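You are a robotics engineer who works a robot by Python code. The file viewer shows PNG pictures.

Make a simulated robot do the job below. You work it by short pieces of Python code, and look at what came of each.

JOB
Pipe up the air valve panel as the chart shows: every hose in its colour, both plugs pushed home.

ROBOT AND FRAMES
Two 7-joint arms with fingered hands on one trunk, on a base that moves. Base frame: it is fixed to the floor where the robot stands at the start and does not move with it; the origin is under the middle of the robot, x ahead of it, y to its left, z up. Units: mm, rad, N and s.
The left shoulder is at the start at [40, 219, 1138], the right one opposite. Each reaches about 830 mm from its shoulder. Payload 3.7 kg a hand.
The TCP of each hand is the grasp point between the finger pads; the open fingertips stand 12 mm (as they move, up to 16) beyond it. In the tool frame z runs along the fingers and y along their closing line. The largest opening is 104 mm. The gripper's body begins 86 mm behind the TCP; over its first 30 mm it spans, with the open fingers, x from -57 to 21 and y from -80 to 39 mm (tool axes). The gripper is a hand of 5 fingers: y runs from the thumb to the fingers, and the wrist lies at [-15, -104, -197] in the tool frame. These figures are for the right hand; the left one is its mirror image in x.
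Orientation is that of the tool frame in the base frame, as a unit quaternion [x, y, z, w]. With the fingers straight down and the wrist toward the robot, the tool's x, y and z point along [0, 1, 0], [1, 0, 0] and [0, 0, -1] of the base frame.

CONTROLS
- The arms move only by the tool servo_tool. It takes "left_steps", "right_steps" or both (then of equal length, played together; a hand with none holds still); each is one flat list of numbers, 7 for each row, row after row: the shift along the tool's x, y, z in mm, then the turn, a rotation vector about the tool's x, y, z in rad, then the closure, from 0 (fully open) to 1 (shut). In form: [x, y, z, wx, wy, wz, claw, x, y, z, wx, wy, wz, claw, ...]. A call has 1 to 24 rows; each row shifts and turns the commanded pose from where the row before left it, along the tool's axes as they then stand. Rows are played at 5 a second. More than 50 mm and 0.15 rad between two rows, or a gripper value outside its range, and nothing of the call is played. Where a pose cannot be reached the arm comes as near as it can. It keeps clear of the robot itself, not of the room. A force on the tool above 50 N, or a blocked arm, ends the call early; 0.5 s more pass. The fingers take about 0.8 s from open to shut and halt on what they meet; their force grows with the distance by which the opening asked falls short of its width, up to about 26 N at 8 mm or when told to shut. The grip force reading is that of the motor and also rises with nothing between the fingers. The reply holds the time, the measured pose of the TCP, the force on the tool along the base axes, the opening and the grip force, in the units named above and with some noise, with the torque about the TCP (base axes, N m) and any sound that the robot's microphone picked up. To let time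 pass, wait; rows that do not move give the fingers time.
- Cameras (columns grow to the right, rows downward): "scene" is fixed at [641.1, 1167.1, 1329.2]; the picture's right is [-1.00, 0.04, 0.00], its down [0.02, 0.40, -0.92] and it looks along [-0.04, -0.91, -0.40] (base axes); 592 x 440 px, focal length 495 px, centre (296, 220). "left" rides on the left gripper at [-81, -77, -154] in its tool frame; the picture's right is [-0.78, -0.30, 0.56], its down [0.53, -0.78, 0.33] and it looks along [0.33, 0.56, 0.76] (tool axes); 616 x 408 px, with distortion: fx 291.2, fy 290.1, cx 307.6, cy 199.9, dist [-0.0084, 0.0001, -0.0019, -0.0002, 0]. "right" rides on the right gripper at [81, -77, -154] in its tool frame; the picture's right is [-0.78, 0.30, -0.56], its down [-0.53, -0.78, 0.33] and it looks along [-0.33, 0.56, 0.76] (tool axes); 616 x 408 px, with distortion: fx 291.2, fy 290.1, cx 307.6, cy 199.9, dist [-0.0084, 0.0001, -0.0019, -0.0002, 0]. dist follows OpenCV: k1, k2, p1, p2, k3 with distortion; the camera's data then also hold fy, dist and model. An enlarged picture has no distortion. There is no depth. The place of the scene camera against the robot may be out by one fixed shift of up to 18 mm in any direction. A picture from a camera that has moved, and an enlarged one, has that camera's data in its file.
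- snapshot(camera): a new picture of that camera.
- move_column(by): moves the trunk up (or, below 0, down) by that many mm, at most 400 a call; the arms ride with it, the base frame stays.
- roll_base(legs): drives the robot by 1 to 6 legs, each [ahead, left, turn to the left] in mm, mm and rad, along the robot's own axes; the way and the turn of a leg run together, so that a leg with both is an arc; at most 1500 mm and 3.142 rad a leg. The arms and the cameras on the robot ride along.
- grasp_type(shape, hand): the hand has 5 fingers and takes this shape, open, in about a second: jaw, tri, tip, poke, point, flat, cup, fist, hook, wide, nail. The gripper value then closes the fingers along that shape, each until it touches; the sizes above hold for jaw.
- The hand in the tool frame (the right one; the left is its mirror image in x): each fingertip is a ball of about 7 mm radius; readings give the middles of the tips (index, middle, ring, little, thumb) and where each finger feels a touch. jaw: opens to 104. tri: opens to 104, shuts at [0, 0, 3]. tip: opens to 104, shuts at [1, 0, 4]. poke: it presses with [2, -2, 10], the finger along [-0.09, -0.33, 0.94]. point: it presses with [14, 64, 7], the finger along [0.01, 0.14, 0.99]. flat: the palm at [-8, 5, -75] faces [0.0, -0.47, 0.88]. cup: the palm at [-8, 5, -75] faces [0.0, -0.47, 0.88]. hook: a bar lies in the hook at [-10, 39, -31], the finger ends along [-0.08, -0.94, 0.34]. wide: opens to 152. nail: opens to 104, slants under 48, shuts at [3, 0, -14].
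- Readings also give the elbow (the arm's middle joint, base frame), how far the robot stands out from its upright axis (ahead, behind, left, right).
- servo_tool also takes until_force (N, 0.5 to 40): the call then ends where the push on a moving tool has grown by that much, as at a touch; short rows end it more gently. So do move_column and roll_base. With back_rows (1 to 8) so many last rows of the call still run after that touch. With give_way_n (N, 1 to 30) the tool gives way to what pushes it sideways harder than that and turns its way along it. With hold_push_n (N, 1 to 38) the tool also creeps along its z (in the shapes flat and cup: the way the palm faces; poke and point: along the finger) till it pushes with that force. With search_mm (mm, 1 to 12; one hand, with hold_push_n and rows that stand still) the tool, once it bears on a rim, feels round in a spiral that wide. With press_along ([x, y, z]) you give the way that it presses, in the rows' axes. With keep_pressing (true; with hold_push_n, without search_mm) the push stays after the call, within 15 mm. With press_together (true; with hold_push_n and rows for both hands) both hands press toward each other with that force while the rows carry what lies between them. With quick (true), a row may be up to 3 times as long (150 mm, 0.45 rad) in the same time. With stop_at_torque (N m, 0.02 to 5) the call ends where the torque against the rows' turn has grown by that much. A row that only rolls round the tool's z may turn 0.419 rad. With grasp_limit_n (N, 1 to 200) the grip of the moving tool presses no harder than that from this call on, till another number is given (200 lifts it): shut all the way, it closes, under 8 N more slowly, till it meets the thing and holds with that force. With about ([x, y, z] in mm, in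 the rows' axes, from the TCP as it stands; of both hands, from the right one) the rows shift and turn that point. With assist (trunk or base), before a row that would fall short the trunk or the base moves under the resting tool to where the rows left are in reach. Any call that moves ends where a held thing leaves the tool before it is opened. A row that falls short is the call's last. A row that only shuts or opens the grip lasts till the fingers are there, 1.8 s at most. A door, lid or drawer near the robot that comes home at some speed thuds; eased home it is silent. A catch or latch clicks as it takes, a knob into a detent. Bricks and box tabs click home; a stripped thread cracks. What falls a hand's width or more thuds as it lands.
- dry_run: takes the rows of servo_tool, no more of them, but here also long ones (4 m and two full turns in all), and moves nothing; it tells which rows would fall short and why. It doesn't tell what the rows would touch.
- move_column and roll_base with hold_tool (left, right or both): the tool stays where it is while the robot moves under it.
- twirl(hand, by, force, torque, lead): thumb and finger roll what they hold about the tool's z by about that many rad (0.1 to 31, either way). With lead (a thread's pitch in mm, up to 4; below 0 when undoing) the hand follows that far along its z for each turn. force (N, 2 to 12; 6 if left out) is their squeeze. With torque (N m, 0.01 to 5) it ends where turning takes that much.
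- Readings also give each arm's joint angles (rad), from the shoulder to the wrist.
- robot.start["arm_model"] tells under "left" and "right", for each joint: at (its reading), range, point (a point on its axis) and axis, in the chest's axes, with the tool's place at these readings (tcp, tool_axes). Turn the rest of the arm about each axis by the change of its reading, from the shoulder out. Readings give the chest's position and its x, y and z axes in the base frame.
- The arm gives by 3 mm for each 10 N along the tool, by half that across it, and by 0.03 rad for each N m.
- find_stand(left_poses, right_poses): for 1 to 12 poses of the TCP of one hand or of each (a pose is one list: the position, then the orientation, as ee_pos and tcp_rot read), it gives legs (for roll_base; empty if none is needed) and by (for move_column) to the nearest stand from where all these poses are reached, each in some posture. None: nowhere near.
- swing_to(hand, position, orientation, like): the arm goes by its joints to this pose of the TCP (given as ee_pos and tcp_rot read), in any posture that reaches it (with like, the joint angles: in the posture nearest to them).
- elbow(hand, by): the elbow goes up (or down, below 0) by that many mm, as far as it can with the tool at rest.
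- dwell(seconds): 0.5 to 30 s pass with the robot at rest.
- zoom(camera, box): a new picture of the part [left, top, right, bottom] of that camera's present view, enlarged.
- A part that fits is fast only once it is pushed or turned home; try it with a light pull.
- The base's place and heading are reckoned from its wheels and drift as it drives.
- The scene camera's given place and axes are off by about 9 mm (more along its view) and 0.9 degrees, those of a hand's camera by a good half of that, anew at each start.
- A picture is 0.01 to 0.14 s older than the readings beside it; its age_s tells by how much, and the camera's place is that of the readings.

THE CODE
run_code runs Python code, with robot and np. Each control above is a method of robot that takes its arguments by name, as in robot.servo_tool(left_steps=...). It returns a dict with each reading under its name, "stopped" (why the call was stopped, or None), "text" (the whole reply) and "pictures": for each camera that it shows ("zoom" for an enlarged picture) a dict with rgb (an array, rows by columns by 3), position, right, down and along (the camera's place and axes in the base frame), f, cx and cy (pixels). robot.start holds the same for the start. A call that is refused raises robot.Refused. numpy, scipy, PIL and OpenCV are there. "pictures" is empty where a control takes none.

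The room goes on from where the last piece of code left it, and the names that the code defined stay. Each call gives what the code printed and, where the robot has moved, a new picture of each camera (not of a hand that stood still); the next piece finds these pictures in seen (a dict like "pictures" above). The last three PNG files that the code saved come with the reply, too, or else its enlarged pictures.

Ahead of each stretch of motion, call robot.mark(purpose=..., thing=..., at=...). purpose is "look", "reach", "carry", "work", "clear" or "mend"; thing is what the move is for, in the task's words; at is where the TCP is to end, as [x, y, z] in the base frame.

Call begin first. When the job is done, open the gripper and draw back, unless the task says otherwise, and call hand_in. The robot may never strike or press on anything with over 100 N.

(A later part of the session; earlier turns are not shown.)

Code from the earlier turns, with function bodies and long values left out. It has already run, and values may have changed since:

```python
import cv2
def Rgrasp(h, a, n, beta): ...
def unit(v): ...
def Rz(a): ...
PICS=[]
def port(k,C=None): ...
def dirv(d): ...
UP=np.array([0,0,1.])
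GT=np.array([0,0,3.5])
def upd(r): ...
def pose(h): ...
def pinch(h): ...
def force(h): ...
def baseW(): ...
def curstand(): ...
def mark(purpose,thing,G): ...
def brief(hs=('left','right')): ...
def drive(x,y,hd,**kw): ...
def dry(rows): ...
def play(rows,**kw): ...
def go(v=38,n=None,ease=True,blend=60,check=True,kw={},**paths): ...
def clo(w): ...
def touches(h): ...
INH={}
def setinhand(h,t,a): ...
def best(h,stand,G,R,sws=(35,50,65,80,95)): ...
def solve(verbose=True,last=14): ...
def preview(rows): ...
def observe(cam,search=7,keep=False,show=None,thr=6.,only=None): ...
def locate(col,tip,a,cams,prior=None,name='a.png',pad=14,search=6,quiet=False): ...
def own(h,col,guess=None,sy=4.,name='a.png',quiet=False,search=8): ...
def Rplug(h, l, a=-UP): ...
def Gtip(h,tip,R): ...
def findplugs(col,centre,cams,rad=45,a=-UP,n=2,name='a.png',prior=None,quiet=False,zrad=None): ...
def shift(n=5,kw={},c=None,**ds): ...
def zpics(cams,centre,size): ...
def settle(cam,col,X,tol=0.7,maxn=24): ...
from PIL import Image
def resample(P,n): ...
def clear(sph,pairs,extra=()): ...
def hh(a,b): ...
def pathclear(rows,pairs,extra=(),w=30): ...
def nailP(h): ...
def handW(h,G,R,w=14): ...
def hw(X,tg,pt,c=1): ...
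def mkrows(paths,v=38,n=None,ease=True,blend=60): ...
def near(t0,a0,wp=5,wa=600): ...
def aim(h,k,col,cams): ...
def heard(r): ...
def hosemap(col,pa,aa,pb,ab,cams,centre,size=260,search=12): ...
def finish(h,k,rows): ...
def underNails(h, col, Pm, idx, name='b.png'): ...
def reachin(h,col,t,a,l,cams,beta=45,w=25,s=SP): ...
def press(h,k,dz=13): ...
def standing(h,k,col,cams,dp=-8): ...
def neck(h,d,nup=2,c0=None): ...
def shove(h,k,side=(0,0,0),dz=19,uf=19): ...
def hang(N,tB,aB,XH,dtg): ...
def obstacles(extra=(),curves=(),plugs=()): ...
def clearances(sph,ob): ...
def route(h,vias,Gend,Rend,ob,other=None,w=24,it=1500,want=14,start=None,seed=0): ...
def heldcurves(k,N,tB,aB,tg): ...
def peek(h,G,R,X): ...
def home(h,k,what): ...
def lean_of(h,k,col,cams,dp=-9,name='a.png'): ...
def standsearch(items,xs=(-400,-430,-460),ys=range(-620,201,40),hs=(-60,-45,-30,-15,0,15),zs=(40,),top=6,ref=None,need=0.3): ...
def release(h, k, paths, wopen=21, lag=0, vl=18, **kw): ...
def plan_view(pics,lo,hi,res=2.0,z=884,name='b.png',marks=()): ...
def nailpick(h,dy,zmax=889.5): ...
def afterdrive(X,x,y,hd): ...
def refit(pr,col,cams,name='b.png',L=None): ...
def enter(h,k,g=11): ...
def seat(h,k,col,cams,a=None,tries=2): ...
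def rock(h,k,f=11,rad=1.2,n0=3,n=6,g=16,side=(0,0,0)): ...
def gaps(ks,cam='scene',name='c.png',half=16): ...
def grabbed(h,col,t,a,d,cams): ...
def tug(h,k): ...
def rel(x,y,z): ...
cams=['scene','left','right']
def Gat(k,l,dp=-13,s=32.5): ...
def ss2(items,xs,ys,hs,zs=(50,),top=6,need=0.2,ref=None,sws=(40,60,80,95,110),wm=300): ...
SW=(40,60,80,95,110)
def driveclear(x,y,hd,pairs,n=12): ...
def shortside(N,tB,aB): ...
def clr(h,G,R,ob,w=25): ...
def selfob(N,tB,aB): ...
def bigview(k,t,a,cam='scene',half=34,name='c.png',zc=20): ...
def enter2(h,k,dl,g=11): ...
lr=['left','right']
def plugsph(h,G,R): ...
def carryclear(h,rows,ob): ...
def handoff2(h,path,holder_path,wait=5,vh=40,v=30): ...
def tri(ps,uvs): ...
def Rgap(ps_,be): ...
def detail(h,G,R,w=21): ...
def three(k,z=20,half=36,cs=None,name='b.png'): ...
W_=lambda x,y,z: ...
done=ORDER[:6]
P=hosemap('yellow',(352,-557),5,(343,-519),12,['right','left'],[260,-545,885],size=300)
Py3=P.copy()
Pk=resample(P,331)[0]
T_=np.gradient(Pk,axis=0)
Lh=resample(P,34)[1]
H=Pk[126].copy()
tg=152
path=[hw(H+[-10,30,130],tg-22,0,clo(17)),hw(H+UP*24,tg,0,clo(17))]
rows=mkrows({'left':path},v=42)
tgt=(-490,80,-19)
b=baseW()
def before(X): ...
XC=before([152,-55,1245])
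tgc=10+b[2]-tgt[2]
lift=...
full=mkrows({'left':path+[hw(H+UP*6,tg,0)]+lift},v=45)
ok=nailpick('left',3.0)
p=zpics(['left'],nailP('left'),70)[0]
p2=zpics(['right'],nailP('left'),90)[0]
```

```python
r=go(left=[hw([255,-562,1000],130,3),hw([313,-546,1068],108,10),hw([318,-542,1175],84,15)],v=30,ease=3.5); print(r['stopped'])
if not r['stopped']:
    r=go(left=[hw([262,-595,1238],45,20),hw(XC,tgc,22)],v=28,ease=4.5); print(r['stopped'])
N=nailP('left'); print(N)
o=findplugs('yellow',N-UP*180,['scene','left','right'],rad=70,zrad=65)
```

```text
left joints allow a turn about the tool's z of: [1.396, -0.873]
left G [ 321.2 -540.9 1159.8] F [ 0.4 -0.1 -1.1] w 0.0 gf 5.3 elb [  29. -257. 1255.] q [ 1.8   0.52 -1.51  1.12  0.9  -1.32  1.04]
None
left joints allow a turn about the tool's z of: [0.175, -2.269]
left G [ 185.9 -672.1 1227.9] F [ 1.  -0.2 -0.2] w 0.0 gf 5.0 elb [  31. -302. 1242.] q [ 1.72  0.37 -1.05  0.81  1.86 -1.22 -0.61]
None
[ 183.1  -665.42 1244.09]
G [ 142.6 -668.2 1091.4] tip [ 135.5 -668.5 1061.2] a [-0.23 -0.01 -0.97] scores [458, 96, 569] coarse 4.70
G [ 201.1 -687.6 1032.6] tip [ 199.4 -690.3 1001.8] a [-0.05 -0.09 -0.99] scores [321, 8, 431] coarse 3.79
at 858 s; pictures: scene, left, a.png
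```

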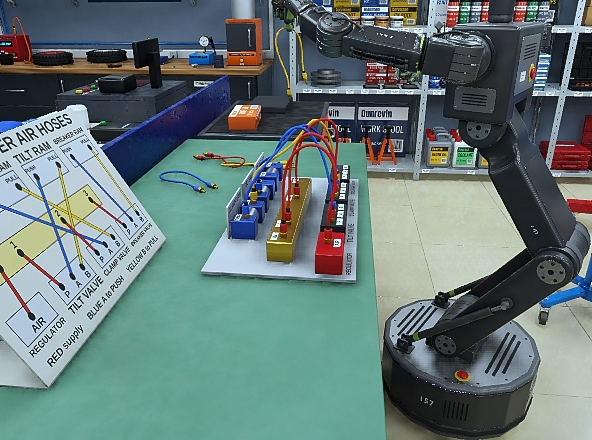

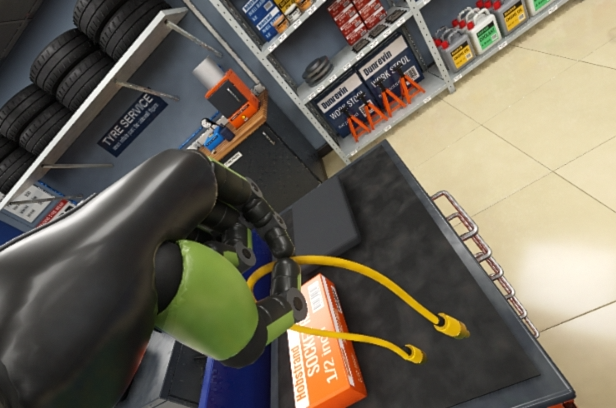

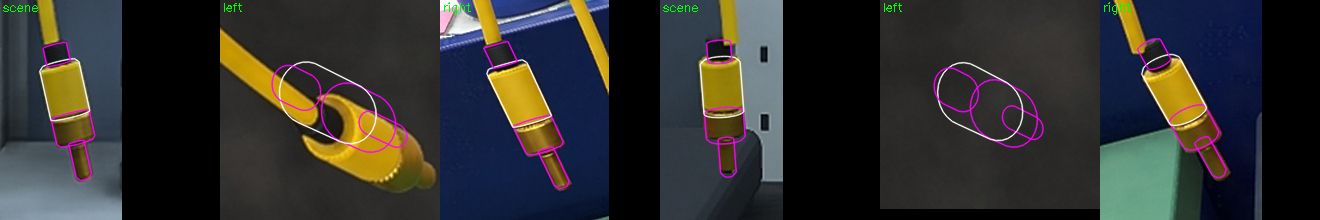

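```python
print(afterdrive(N,*tgt).round(),driveclear(*tgt,done))
mark('carry','yellow hose TB-Tpull',afterdrive(pinch('left'),*tgt)); r=drive(*tgt,until_force=25); print(r['stopped']); brief()
n0_=len(PICS); observe('right',14,True); solve(); del PICS[n0_:]
observe('right',7,True); observe('left',7,True); solve(); print(baseW(),nailP('left'))
```

```text
[ 154.  -54. 1244.] {'left': [('plug', (249, 'Tpush')), ('hose', (178, 'CB')), ('panel', 274), array([ 158.,  -60., 1228.])], 'right': [('plug', (287, 'CB')), ('hose', (294, 'CB')), ('panel', 170), array([-199., -258., 1057.])]}
base [-488.74   68.85  -19.1 ]
None
left G [ 159.4  -68.7 1227. ] F [ 0.3 -0.1 -0.6] w 0.0 gf 4.7 elb [ -67.  261. 1241.] q [ 1.72  0.37 -1.05  0.81  1.86 -1.22 -0.61]
right G [-196.4 -266.6 1057.3] F [ 0.7 -0.6 -0.8] w 30.1 gf 0.1 elb [-629. -450. 1203.] q [ 1.01  1.67 -1.03  2.29  1.82 -0.56  0.76]
right ports 7 offset [ 8.88 -3.16] spread [0.96 0.9 ]
left [ 6.54 -3.85  3.39 -0.5  -0.75 -0.23] +- [0.57 0.5  0.58]
right [-3.77  3.81 -0.95 -0.17 -0.62 -0.18] +- [0.32 0.32 0.51]
scene [ 9.7   4.17 10.5   0.07  0.95  0.07] +- [1.63 0.62 1.41]
scale 0.9883 zp 931.2 +- 0.4 stand [-507.49 -181.57   10.08] cost 62.3
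(106, 'right', 6, 0.4, array([ 0.23,  0.48, -0.41, -0.51, -1.33, -0.5 ]))
(107, 'right', 7, 0.7, array([ 0.23,  0.09,  0.24, -0.3 , -2.41, -0.45]))
(108, 'right', 7, 0.2, array([-0.  , -0.  , -0.17, -0.63, -0.65, -0.01]))
right ports 7 offset [ 0.49 -0.08] spread [0.21 0.07]
left ports 4 offset [ 0.98 -0.09] spread [0.06 0.08]
left [ 6.56 -3.88  3.39 -0.5  -0.76 -0.22] +- [0.56 0.48 0.56]
right [-3.76  3.8  -0.94 -0.17 -0.62 -0.18] +- [0.32 0.32 0.5 ]
scene [ 9.7   4.19 10.42  0.07  0.95  0.07] +- [1.63 0.61 1.39]
scale 0.9883 zp 931.2 +- 0.4 stand [-507.75 -181.74   10.1 ] cost 62.8
(107, 'right', 7, 0.7, array([ 0.22,  0.09,  0.24, -0.3 , -2.42, -0.45]))
(108, 'right', 7, 0.3, array([ 0.18,  0.04, -0.13, -0.68, -0.63,  0.11]))
(109, 'left', 4, 0.4, array([-0.18, -0.04, -0.03, -0.22, -0.88,  0.18]))
[-498.85   66.06  -18.44] [ 146.65  -58.11 1243.18]
at 875 s; pictures: scene, right, left, z.png
```

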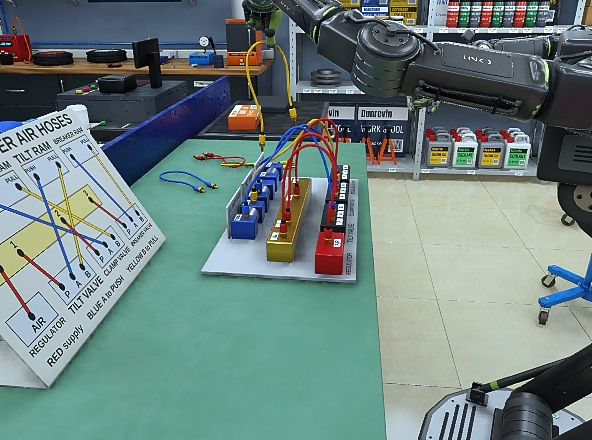

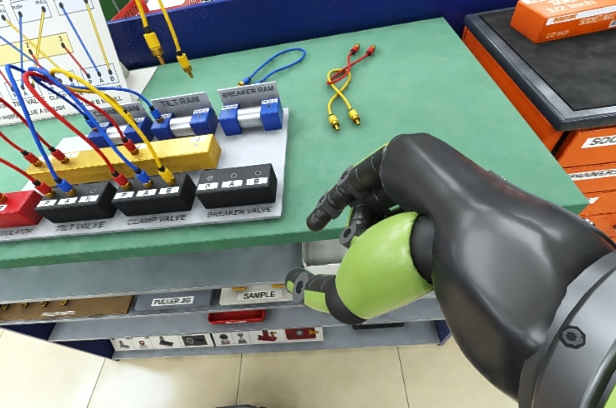

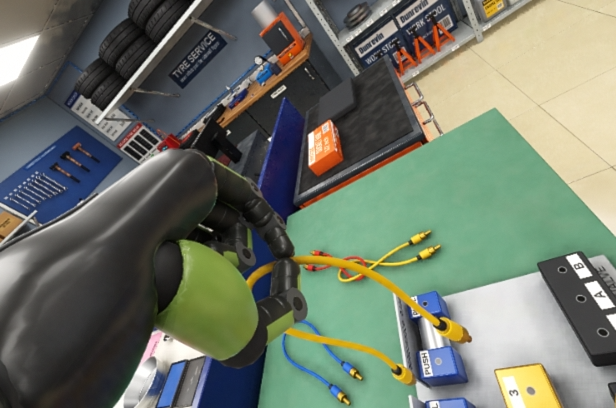

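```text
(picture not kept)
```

```python
N=nailP('left'); o=findplugs('yellow',N-UP*182,cams,rad=60,zrad=50)
(tA,aA,_),(tB,aB,_)=sorted(o,key=lambda x:x[0][2]); so=selfob(N,tB,aB); LH_=handW('left',pinch('left'),pose('left')[1])
for l in (250,260,270,280,290):
    R=Rgrasp('right',aA,dirv(l),np.radians(44)); G=tA-aA*32.5
    print(l,'short',clr('right',G,R,so)[:2],clr('right',G+dirv(l)*36,R,so)[:2],'arch',clr('right',G,R,obstacles()),'hands',hh(handW('right',G,R,25),LH_),best('right',curstand(),G,R,SW),best('right',curstand(),*Gat('Tpull',l),SW),clear(handW('right',*Gat('Tpull',l),14),done)['panel'])
print(best('right',curstand(),*Gat('TB',203),SW))
```

```text
G [ 175.7  -58.3 1031.8] tip [ 176.5  -59.4 1000.8] a [ 0.03 -0.03 -1.  ] scores [466, 297, 532] coarse 5.98
G [ 105.   -64.5 1091.4] tip [  98.2  -65.5 1061.1] a [-0.22 -0.03 -0.97] scores [473, 416, 595] coarse 5.93
250 short [12, 3] [40, 28] arch [100, 107, 70] hands 52 (0.57, 95) (0.54, 80) 5
260 short [22, 13] [50, 40] arch [103, 109, 70] hands 52 (0.53, 95) (0.5, 80) 2
270 short [31, 23] [61, 50] arch [105, 111, 70] hands 52 (0.42, 95) (0.37, 80) -2
280 short [40, 33] [71, 60] arch [106, 111, 70] hands 51 (-1, 0) (-1, 0) -3
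290 short [47, 42] [80, 69] arch [103, 109, 70] hands 50 (-1, 0) (-1, 0) -3
(0.16, 80)
at 875 s; pictures: a.png
```

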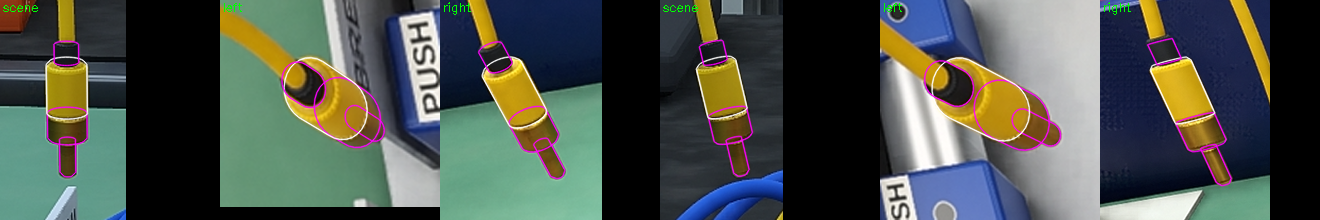

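```python
l=262; R=Rgrasp('right',aA,dirv(l),np.radians(44)); G=tA-aA*32.5; Gw=G+dirv(l)*36
rows=mkrows({'right':[(Gw+[-45,-95,8],R,clo(26)),(Gw,R,clo(25))]},v=38); pv=preview(rows)['right']
cl_=min(min(clr('right',*a,so)[:2]) for a in pv); print(len(pv),dry(rows),pathclear(rows,done,w=25),cl_,min(hh(handW('right',*a),LH_) for a in pv))
if cl_>15 and dry(rows).startswith('every'):
    mark('reach','plug of yellow hose for Tpull',G); r=play(rows); print(r['stopped']); brief(['right'])
    tA,aA=locate('yellow',tA,aA,cams,search=4,name='c.png',prior=near(tA,aA,0.1,100))
    if min(v.score(tA,aA) for v in locate.vs)>200: t,a,d=reachin('right','yellow',tA,aA,l,cams,s=32.5,beta=44)
```

```text
14 every row is in reach {'right': [('plug', ((129, 'Tpush'), 13)), ('hose', ((137, 'TA'), 13)), ('panel', (71, 13))]} 42 72
None
right joints allow a turn about the tool's z of: [0.873, -0.524]
right G [ 169.8  -92.4 1033.5] F [0.5 0.6 0. ] w 24.6 gf 0.0 elb [-245. -285. 1131.] q [ 1.36  0.17 -1.11  0.85  1.46 -0.82  0.56]
tip [178.3 -53.7 999.2] a [ 0.04  0.01 -1.  ] G [ 177.1  -54.  1030.1] az 14 scores [469, 1, 219]
at 879 s; pictures: scene, right, c.png
```

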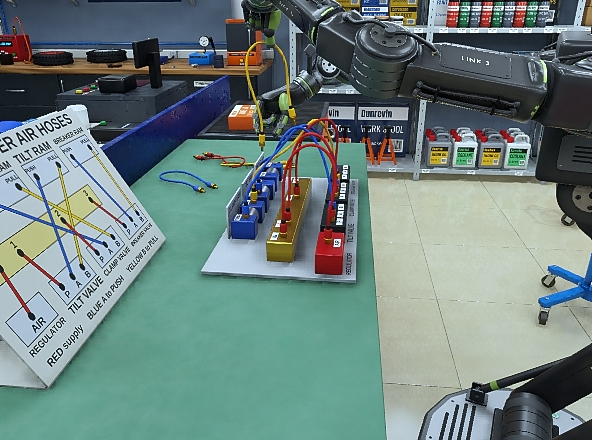

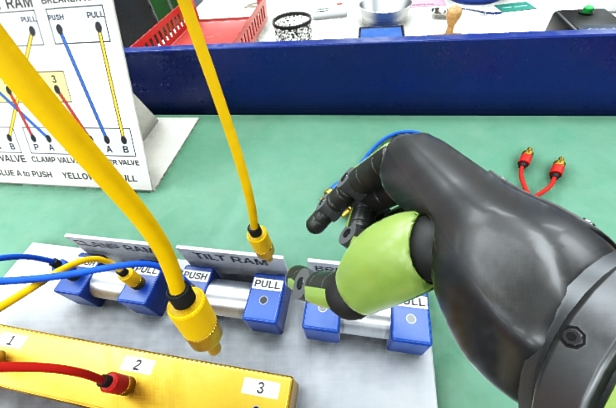

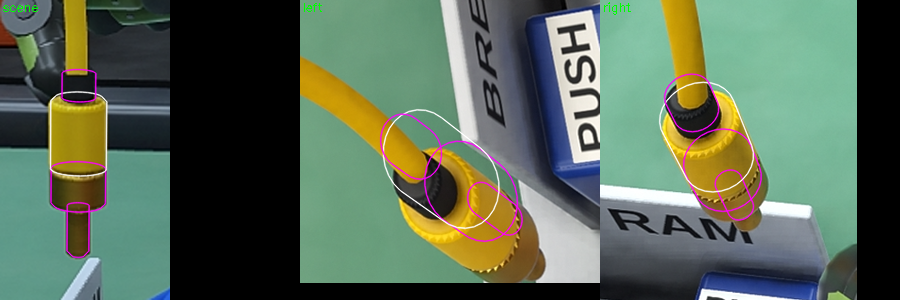

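```python
print(nailP('left')); observe('right',7,False); observe('left',7,False)
for i in range(3):
    tt,aa=locate('yellow',[176.5,-58,1000.5],[0.03,-0.02,-1],['scene','left'],search=4,name='a.png',prior=near(tA,aA,0.02,100))
t2,a2,de,c2=own('right','yellow',(tt,aa),search=4,sy=50,name='b.png'); print(t2)
```

```text
[ 147.51  -58.08 1243.9 ]
right ports 2 offset [-0.61 -1.38] spread [0.1  0.09]
left ports 3 offset [-0.9  -1.31] spread [0.16 0.09]
tip [ 176.2  -45.5 1000.3] a [ 0.03  0.05 -1.  ] G [ 175.4  -47.1 1031.3] az 61 scores [439, 404]
tip [ 176.2  -45.6 1000.3] a [ 0.03  0.05 -1.  ] G [ 175.4  -47.1 1031.3] az 60 scores [445, 399]
tip [ 176.2  -45.6 1000.3] a [ 0.03  0.05 -1.  ] G [ 175.4  -47.1 1031.3] az 60 scores [441, 398]
right offset lateral 46.6 y -1.1 along 4.2 a [ 0.    0.01 -1.  ] score 436
[175.27 -45.74 998.75]
at 880 s; pictures: z.png, a.png, b.png
```

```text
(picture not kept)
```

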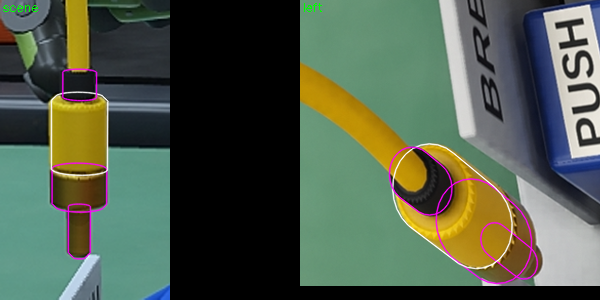

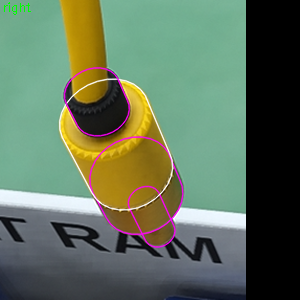

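```python
hist=[]
for i in range(8):
    upd(robot.dwell(seconds=0.5)); g=findplugs('yellow',[175.5,-52,1031],['left','right'],rad=15,zrad=5,n=1,name=None,quiet=True)[0]; hist.append(g[0]-g[1]*31); 
    if len(hist)>=3 and np.ptp(hist[-3:],axis=0).max()<1.6: break
print(np.round(hist,1)); tA,aA=g[0],g[1]
```

```text
[[ 169.9  -50.6 1046.6]
 [ 179.2  -52.8 1022.6]
 [ 175.1  -49.9 1030.9]
 [ 174.7  -49.6 1031.4]
 [ 173.4  -51.7 1033.8]
 [ 174.1  -52.1 1033.3]
 [ 175.3  -52.6 1031.4]
 [ 175.1  -52.  1031.4]]
at 888 s; pictures: scene, 3046_zoom.png, 3049_zoom.png, 3051_zoom.png
```

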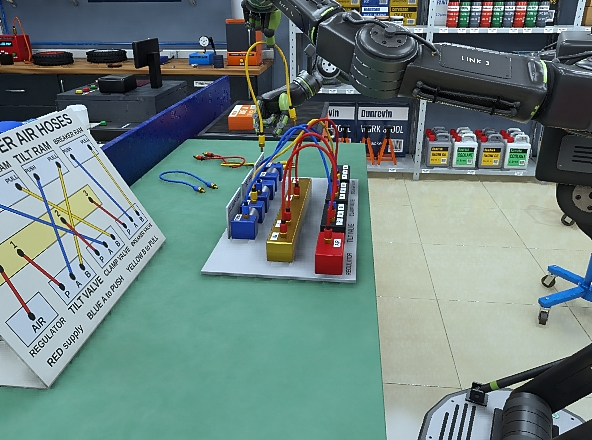

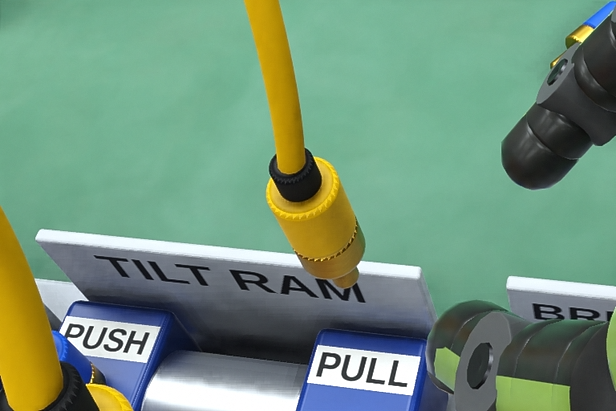

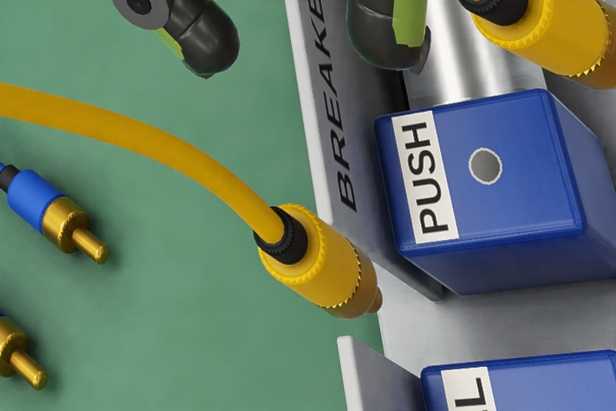

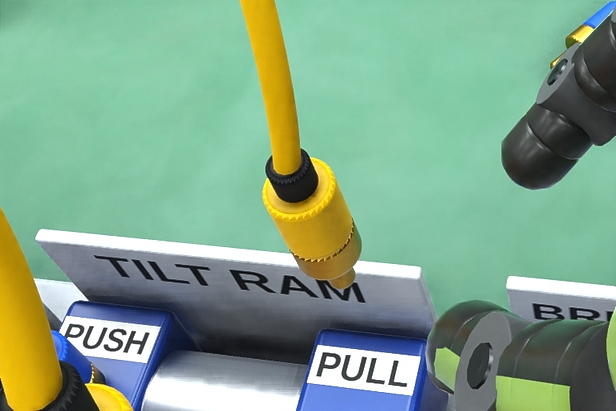

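```python
aA=unit([0.02,0.01,-1]); tA=np.array([175.2,-51.5,1031.3])+aA*31
t,a,d=reachin('right','yellow',tA,aA,l,cams,s=32.5,beta=44)
```

```text
right joints allow a turn about the tool's z of: [0.873, -0.524]
right G [ 175.7  -51.7 1032.6] F [-0.6  0.8  0.1] w 24.6 gf 0.0 elb [-235. -266. 1131.] q [ 1.37  0.1  -1.15  0.82  1.48 -0.78  0.61]
tip [ 177.   -51.3 1000. ] a [ 0.03  0.01 -1.  ] G [ 175.9  -51.6 1031. ] az 20 scores [458, 361, 294]
stereo offsets lateral 0.0 y 0.2 along 0.2
right offset lateral -0.3 y -0.6 along -0.5 a [ 0.03  0.   -1.  ] score 349
['right_fingertips: [[-0.1, 20.2, 3.5], [-8.6, -4.5, -47.0], [-25.2, -7.2, -54.6], [-36.1, -8.2, -62.3], [-0.3, -21.4, 3.9]]']
d [-0.1  0.5 -0.1]
at 889 s; pictures: scene, right, b.png, a.png
```

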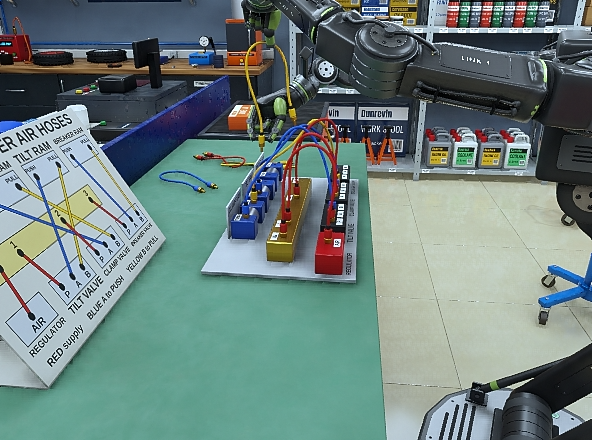

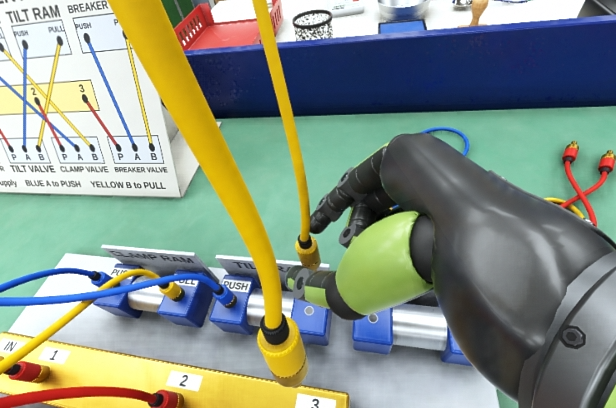

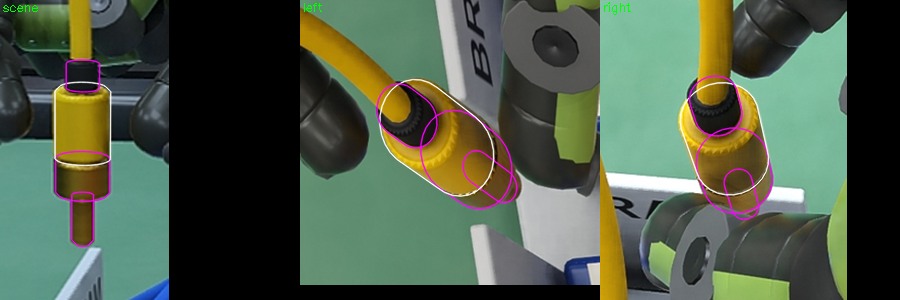

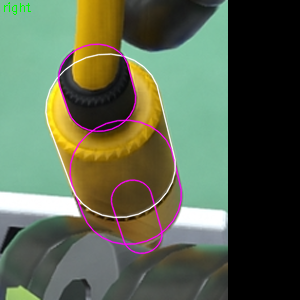

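```python
ok=grabbed('right','yellow',t,a,d,cams); print(ok)
tt,aa=INH['right']; off=(tt-aa*((tt-GT)@aa)-GT); 
if ok and np.linalg.norm(off[[0,2]])<2.0:
    k='Tpull'; R=Rplug('right',258); G=Gtip('right',port(k)+UP*5.5,R)
    rows=mkrows({'right':[(G,R,1)],'left':[(pinch('left')+np.array([142,-32,1186])-nailP('left'),None,None)]},n=7)
    print(dry(rows),pathclear(rows,done,w=14))
    mark('carry','plug of yellow hose to Tpull',G); r=play(rows); print(r['stopped']); brief(); print(touches('right'))
    t,a=aim('right',k,'yellow',cams); three(k)
```

```text
right joints allow a turn about the tool's z of: [0.873, -0.524]
right G [ 175.9  -51.1 1031.1] F [0.7 0.6 0.4] w 12.8 gf 10.2 elb [-235. -266. 1131.] q [ 1.37  0.1  -1.15  0.82  1.48 -0.77  0.61]
['right_fingertips: [[0.4, 12.0, 3.4], [-7.9, -3.8, -57.9], [-24.9, -6.2, -64.3], [-35.8, -7.1, -70.8], [0.6, -12.3, 2.2]]', 'right_touch: [[1.4, 7.1, 3.0], -, -, -, [1.3, -5.7, 2.9]]']
tip [ 176.7  -51.8 1000.1] a [-0.    0.01 -1.  ] G [ 176.7  -52.1 1031. ] az 96 scores [419, 295, 211]
right in hand: tip [-22.3   0.3  25.1] a [-0.69 -0.02  0.72] beta 44.1 s 31.1 axis off [-0.7  0.9 -0.7]
True
every row is in reach {'right': [('plug', ((63, 'Tpush'), 6)), ('hose', ((67, 'TA'), 6)), ('panel', (14, 6))], 'left': [('plug', ((190, 'Tpush'), 6)), ('hose', ((121, 'CB'), 6)), ('panel', (222, 6))], 'hands': (54, 0)}
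None
left joints allow a turn about the tool's z of: [0.524, -2.618] | right joints allow a turn about the tool's z of: [1.047, -0.175]
left G [ 145.7  -37.6 1170. ] F [-0.1  0.9 -0.3] w 0.0 gf 4.8 elb [ -78.  310. 1193.] q [ 1.56  0.52 -1.03  1.06  1.83 -1.14 -0.58]
right G [164.7 -38.2 969. ] F [-0.3  0.1 -0.2] w 12.8 gf 10.1 elb [-247. -268. 1094.] q [ 1.26  0.13 -1.23  0.94  1.3  -0.66  0.81]
['right_fingertips: [[0.2, 12.2, 4.5], [-8.1, -2.6, -58.1], [-24.9, -3.7, -65.9], [-37.0, -5.0, -71.4], [-0.1, -11.8, 2.3]]', 'right_touch: [[0.6, 7.0, 2.8], -, -, -, [1.8, -6.5, 3.3]]']
left ports 5 offset [ 1.01 -0.13] spread [0.19 0.26]
right no ports
[] tip-port [-4.34  1.11  6.6 ] a [-0.06  0.03 -1.  ] scores [274, 195, 144]
right in hand: tip [-21.6  -1.4  26.1] a [-0.68 -0.07  0.73] beta 43.2 s 31.2 axis off [-0.3  0.9 -0.2]
at 896 s; pictures: scene, right, left, z.png, a.png, b.png
```

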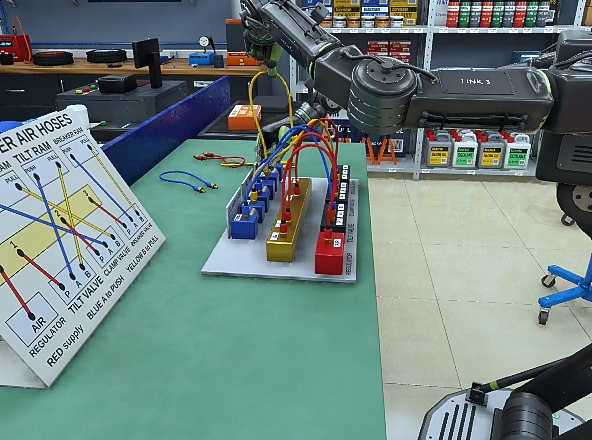

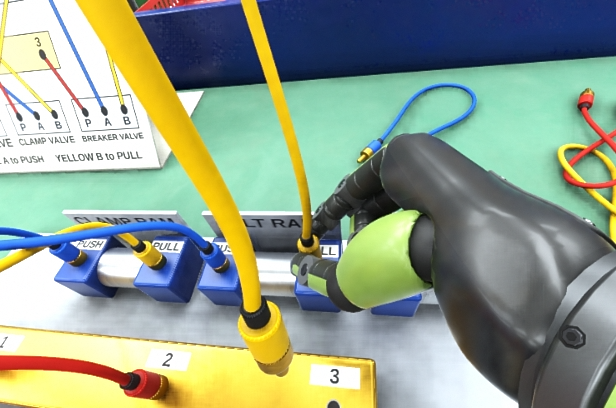

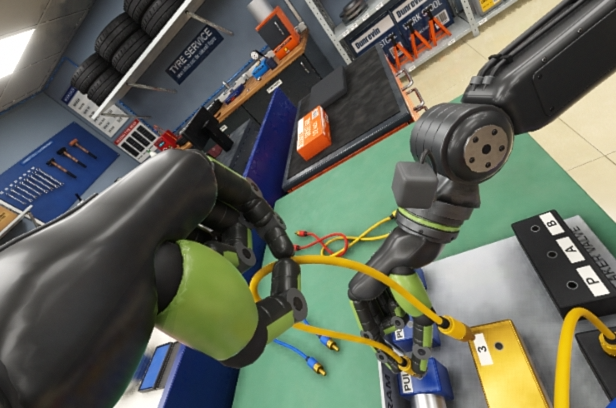

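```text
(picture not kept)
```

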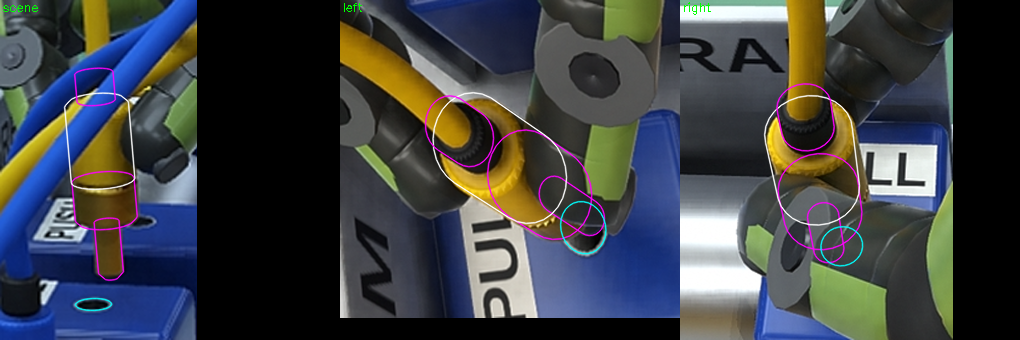

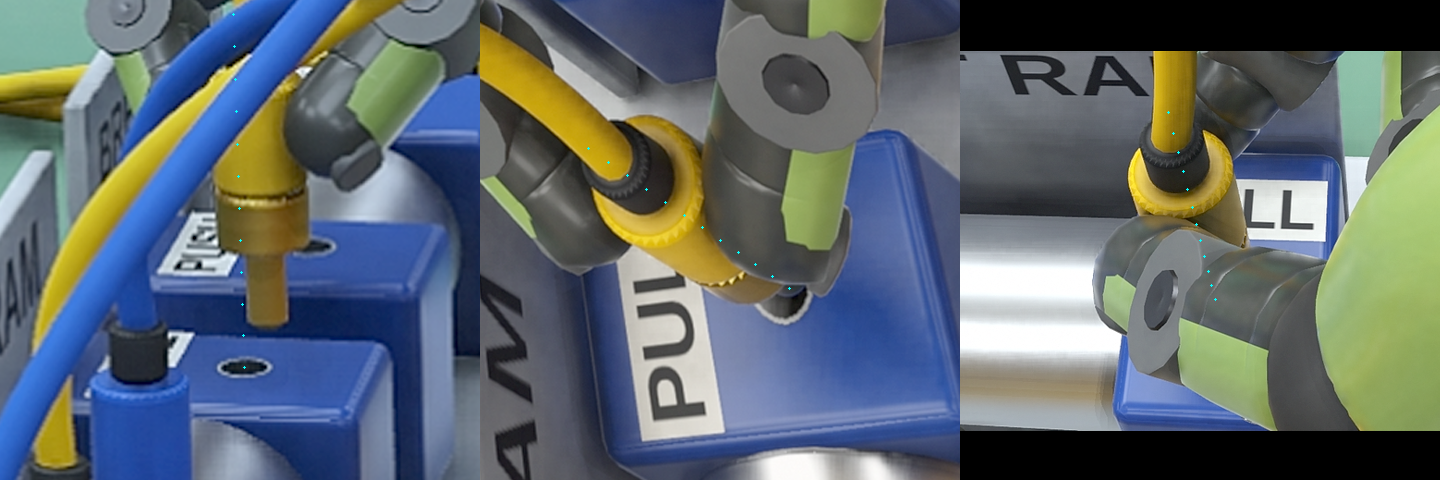

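```python
setinhand('right',port(k)+[-3.8,0.9,6.5],unit([-0.025,0.02,-1]))
mark('work','push yellow plug into Tpull',port(k)+UP*18.5); z=enter('right',k,g=10); three(k)
```

```text
right in hand: tip [-21.7  -0.9  26.1] a [-0.69 -0.04  0.73] beta 43.3 s 31.3 axis off [-0.3  0.4 -0.2]
enter False [ 2.7 -1.4 -4.3] [0.1 0.3 5. ] w 11.8 gf 10.4 right_touch: [[0.8, 6.6, 2.5], -, -, -, [2.2, -7.4, 2.8]]
at 898 s; pictures: scene, right, b.png
```

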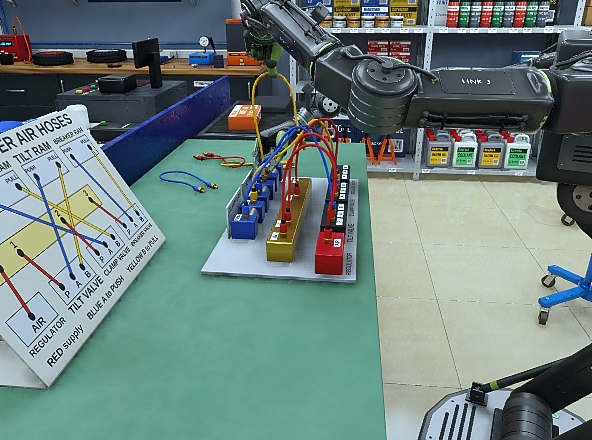

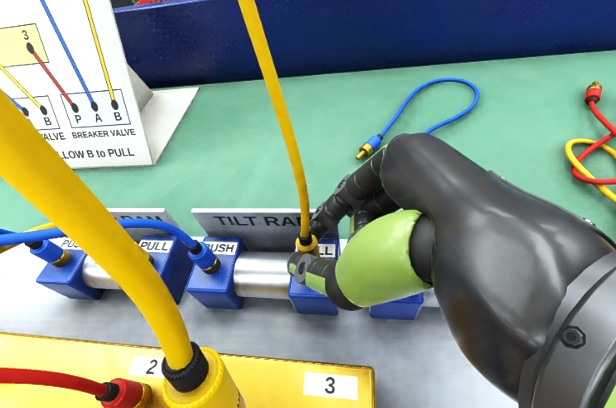

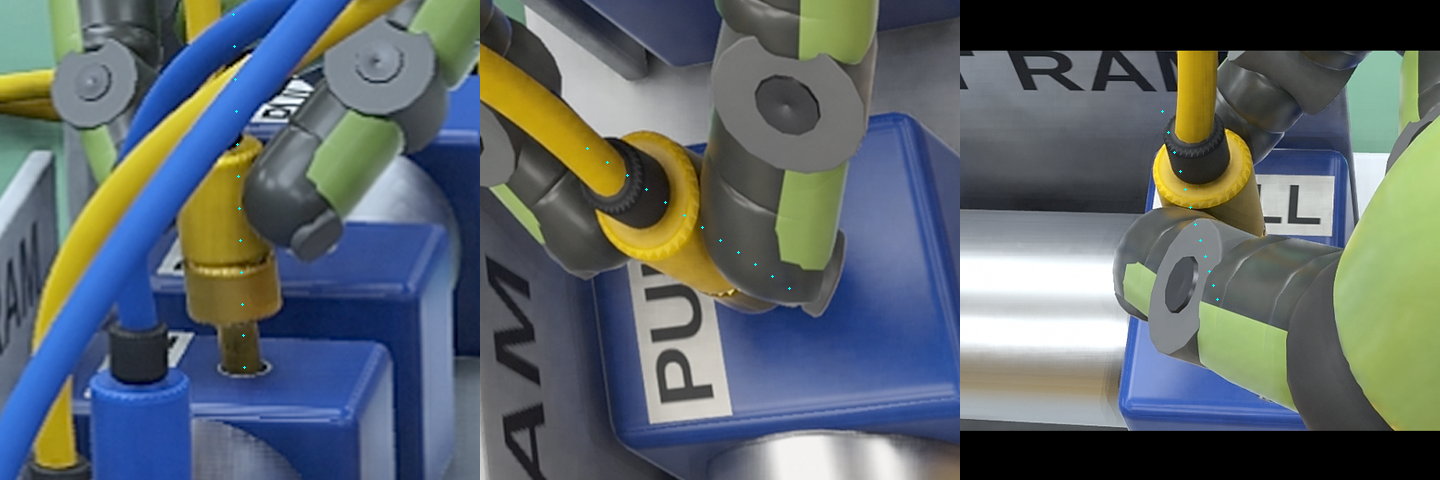

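```python
sn=rock('right',k,f=13,g=17,side=(-2.3,0.8,0),n0=4,n=6,rad=1.0); print(sn,touches('right')); three(k)
```

```text
rock None [ 0.7 -1.6 20.6] [-2.  -0.9 12.6] [] w 12.3 gf 16.9 right_touch: [[4.3, 6.9, 2.9], -, -, -, [4.2, -6.6, 3.2]]
False ['right_fingertips: [[3.9, 10.8, 3.5], [-8.1, -2.6, -58.1], [-24.9, -3.7, -65.9], [-37.0, -5.0, -71.4], [4.5, -12.5, 2.0]]', 'right_touch: [[4.3, 6.9, 2.9], -, -, -, [4.2, -6.6, 3.2]]']
at 901 s; pictures: scene, right, b.png
```

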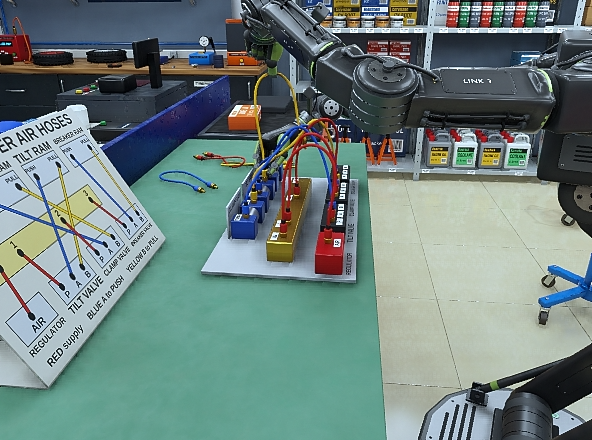

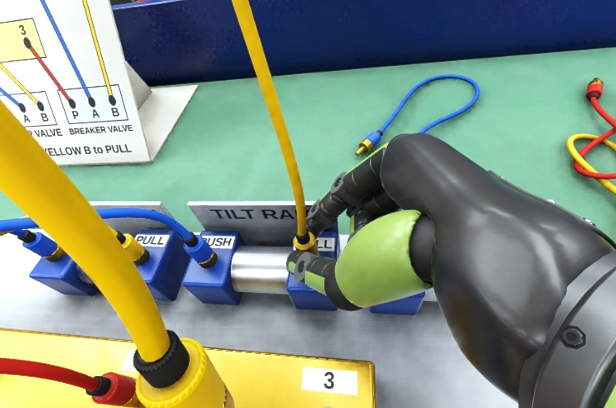

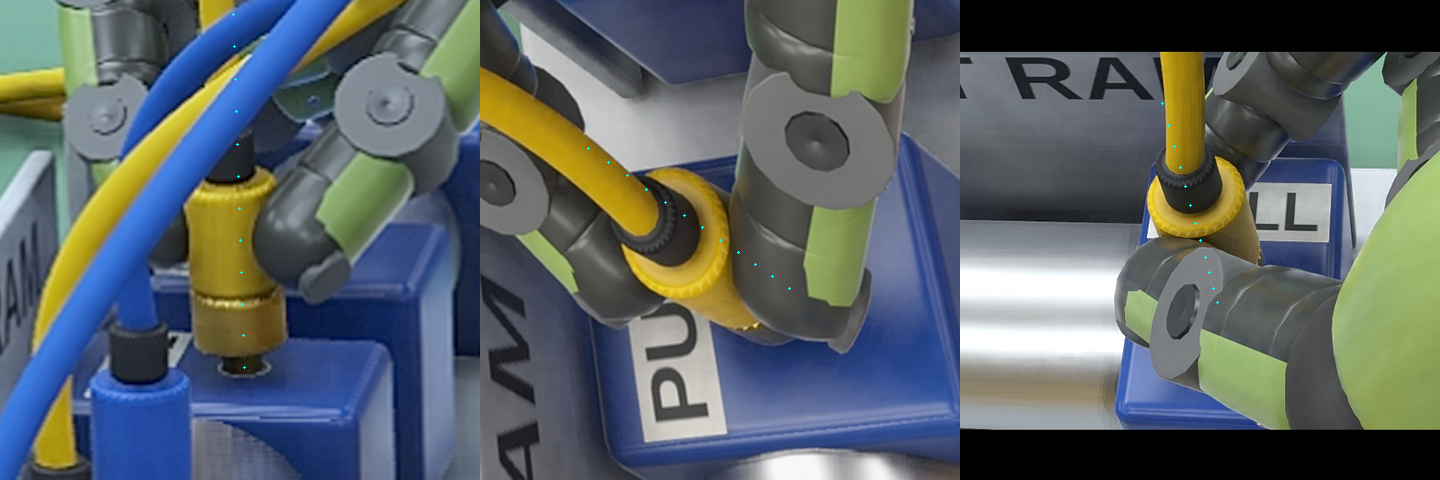

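```python
sn=rock('right',k,f=13.5,g=18,side=(-1.2,-0.7,0),n0=3,n=6,rad=0.9); print(sn,touches('right')); three(k)
```

```text
rock None [ 0.2 -0.4 15.2] [-1.  -2.4  8.4] ['heard: snap'] w 12.3 gf 17.7 right_touch: [[4.3, 6.8, 2.9], -, -, -, [3.3, -7.3, 2.9]]
True ['right_fingertips: [[4.7, 11.0, 2.9], [-8.1, -2.6, -58.1], [-24.9, -3.7, -65.9], [-37.0, -5.0, -71.4], [4.5, -12.5, 2.0]]', 'right_touch: [[4.3, 6.8, 2.9], -, -, -, [3.3, -7.3, 2.9]]']
at 905 s; pictures: scene, right, b.png
```

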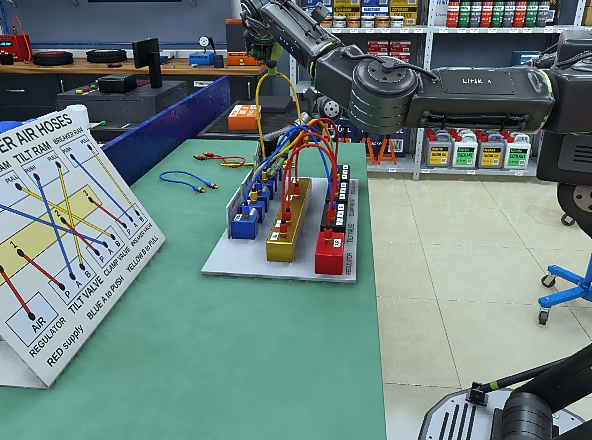

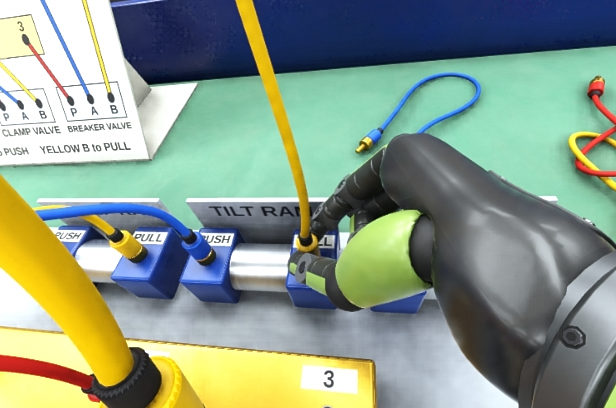

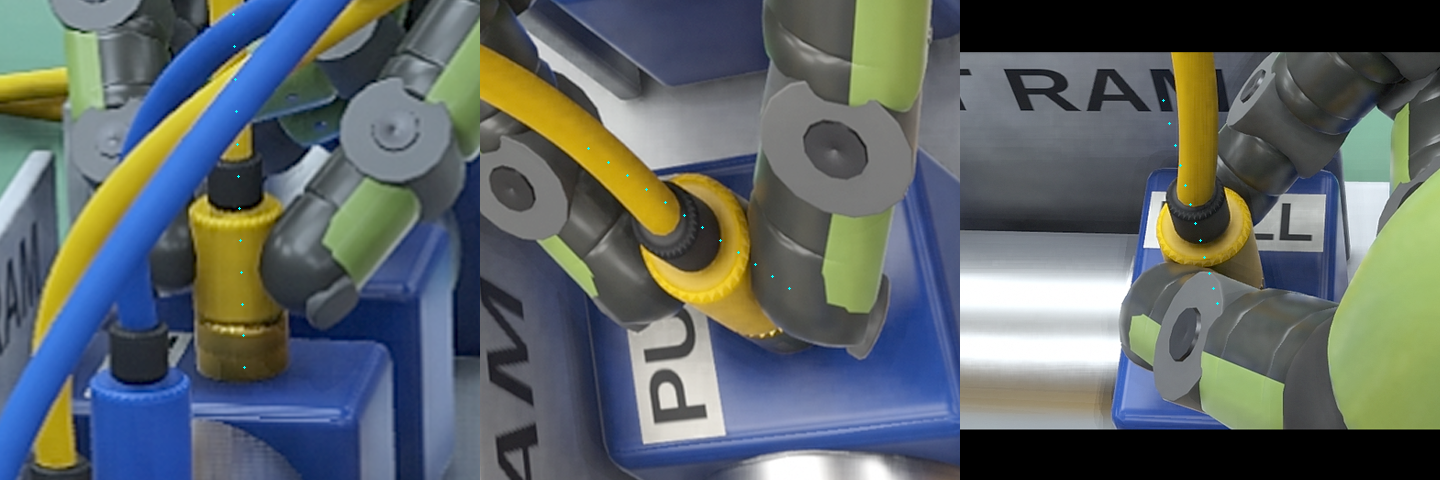

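```python
def tug2(h,k):
    f=max(force(h)[2],0); r=shift(4,kw=dict(until_force=float(f+0.8),grasp_limit_n=11),**{h:UP*(f*0.8+1.4)}); f=force(h)[2]
    if f>-0.5: r=shift(1,**{h:UP*min(f*0.7+1.0,3.0)})
    print('pull',(pinch(h)-port(k)).round(1),force(h).round(1),heard(r)); return force(h)[2]
mark('work','light pull on yellow plug in Tpull',port(k)+UP*20); f=tug2('right',k); gaps([k])
N=nailP('left'); tB,aB,_=findplugs('yellow',[101,-38,1034],['scene','left'],rad=20,n=1,name='b.png',a=[-0.22,-0.03,-1])[0]
GB=tB-aB*32.5; ob=obstacles(extra=[],plugs=[(port(k)-UP*13,-UP)]); LH_=handW('left',pinch('left'),pose('left')[1])
for l in (250,260,270,280):
    R=Rgrasp('right',aB,dirv(l),np.radians(42)); print(l,clr('right',GB,R,ob),best('right',curstand(),GB,R,SW),hh(handW('right',GB,R,25),LH_))
```

```text
pull [-0.8 -0.8 17.7] [ 1.4 -1.7  1.1] []
G [  80.7  -29.6 1051. ] tip [  72.2  -29.4 1021.2] a [-0.28  0.01 -0.96] scores [120, 507] coarse 3.33
250 [34, 102, 111] (0.66, 95) 66
260 [38, 101, 111] (0.65, 95) 65
270 [41, 100, 111] (0.62, 95) 62
280 [43, 99, 111] (0.54, 95) 59
at 907 s; pictures: scene, c.png, b.png
```

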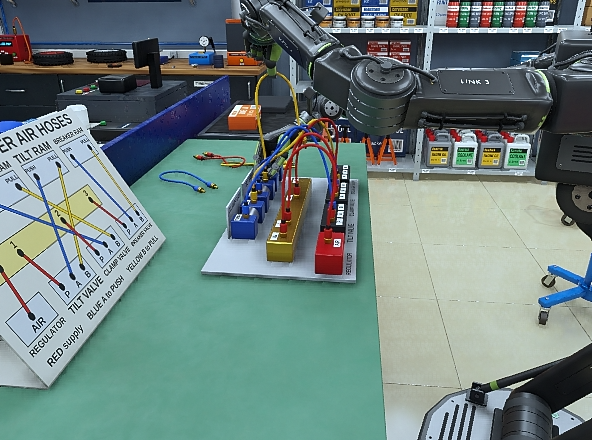

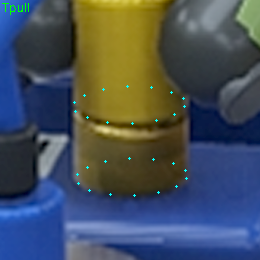

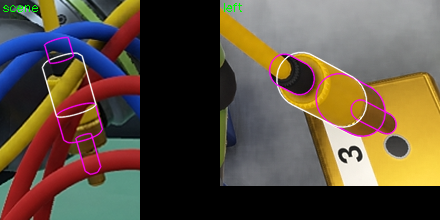

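```python
r=shift(1,right=UP*2.2); print(force('right').round(1),(pinch('right')-port(k)).round(1)); gaps([k])
GB=np.array([82,-33,1045.]); l2=262; R2=Rgrasp('right',aB,dirv(l2),np.radians(42)); Gw=GB+dirv(l2)*42; G0=pinch('right')
rows=release('right',k,{'right':[(G0+dirv(256)*42+UP*26,None,clo(23)),([120,-100,1022],R2,clo(25)),(Gw,R2,clo(25))]},v=28)
so=selfob(N,GB+aB*32.5,aB); print([min(clr('right',*a,so)[:2]) for a in preview(rows)['right']])
```

```text
[ 1.4 -0.5 -1.1] [-1.3  0.1 19.1]
12 every row is in reach {'right': [('plug', ((0, 'Tpull'), 0)), ('hose', ((61, 'CB'), 11)), ('panel', (1, 0))]}
[29, 29, 35, 51, 61, 60, 59, 57, 51, 39, 33, 32]
at 908 s; pictures: scene, c.png
```

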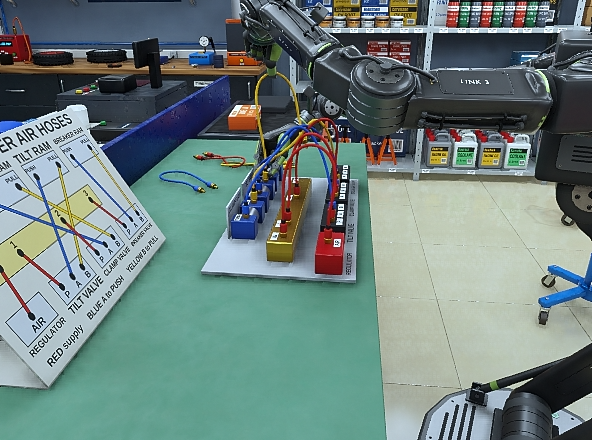

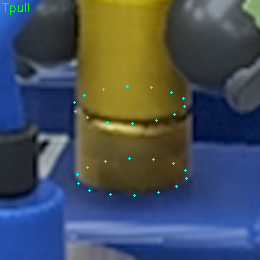

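```python
mark('reach','second plug of yellow hose, for TB',GB); r=finish('right',k,rows); print(r['stopped'])
settle('right','yellow',GB)
tB,aB,_=findplugs('yellow',GB,lr,rad=20,n=1,name='c.png',a=aB)[0]
t,a,d=reachin('right','yellow',tB,aB,l2,lr,s=32.5,beta=42)
```

```text
right joints allow a turn about the tool's z of: [1.222, -1.222]
right G [  75.9  -75.2 1048.3] F [-0.4 -0.2 -0.3] w 25.2 gf 0.1 elb [-267. -326. 1145.] q [ 1.41  0.32 -1.18  1.22  1.47 -1.13  0.96]
None
settle [0.8 0.2 0.1]
G [  78.6  -33.4 1045.5] tip [  70.   -33.8 1015.7] a [-0.28 -0.01 -0.96] scores [388, 348] coarse 3.65
right joints allow a turn about the tool's z of: [1.047, -1.396]
right G [  79.4  -33.1 1045.4] F [-0.4  0.   1.6] w 25.2 gf 0.0 elb [-255. -302. 1148.] q [ 1.42  0.23 -1.2   1.2   1.42 -1.12  1.03]
tip [  69.9  -34.3 1015.9] a [-0.28 -0.01 -0.96] G [  78.4  -34.  1045.7] az 182 scores [340, 252]
stereo offsets lateral -1.0 y -0.8 along -1.5
right offset lateral -2.0 y -3.1 along -3.7 a [-0.28 -0.01 -0.96] score 303
['right_fingertips: [[-0.1, 20.0, 4.1], [-9.1, -3.2, -46.8], [-24.5, -6.9, -54.9], [-35.5, -8.6, -62.0], [-0.1, -21.0, 3.0]]']
d [-0.9 -0.8  1.4]
at 916 s; pictures: scene, right, c.png, b.png, a.png
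```

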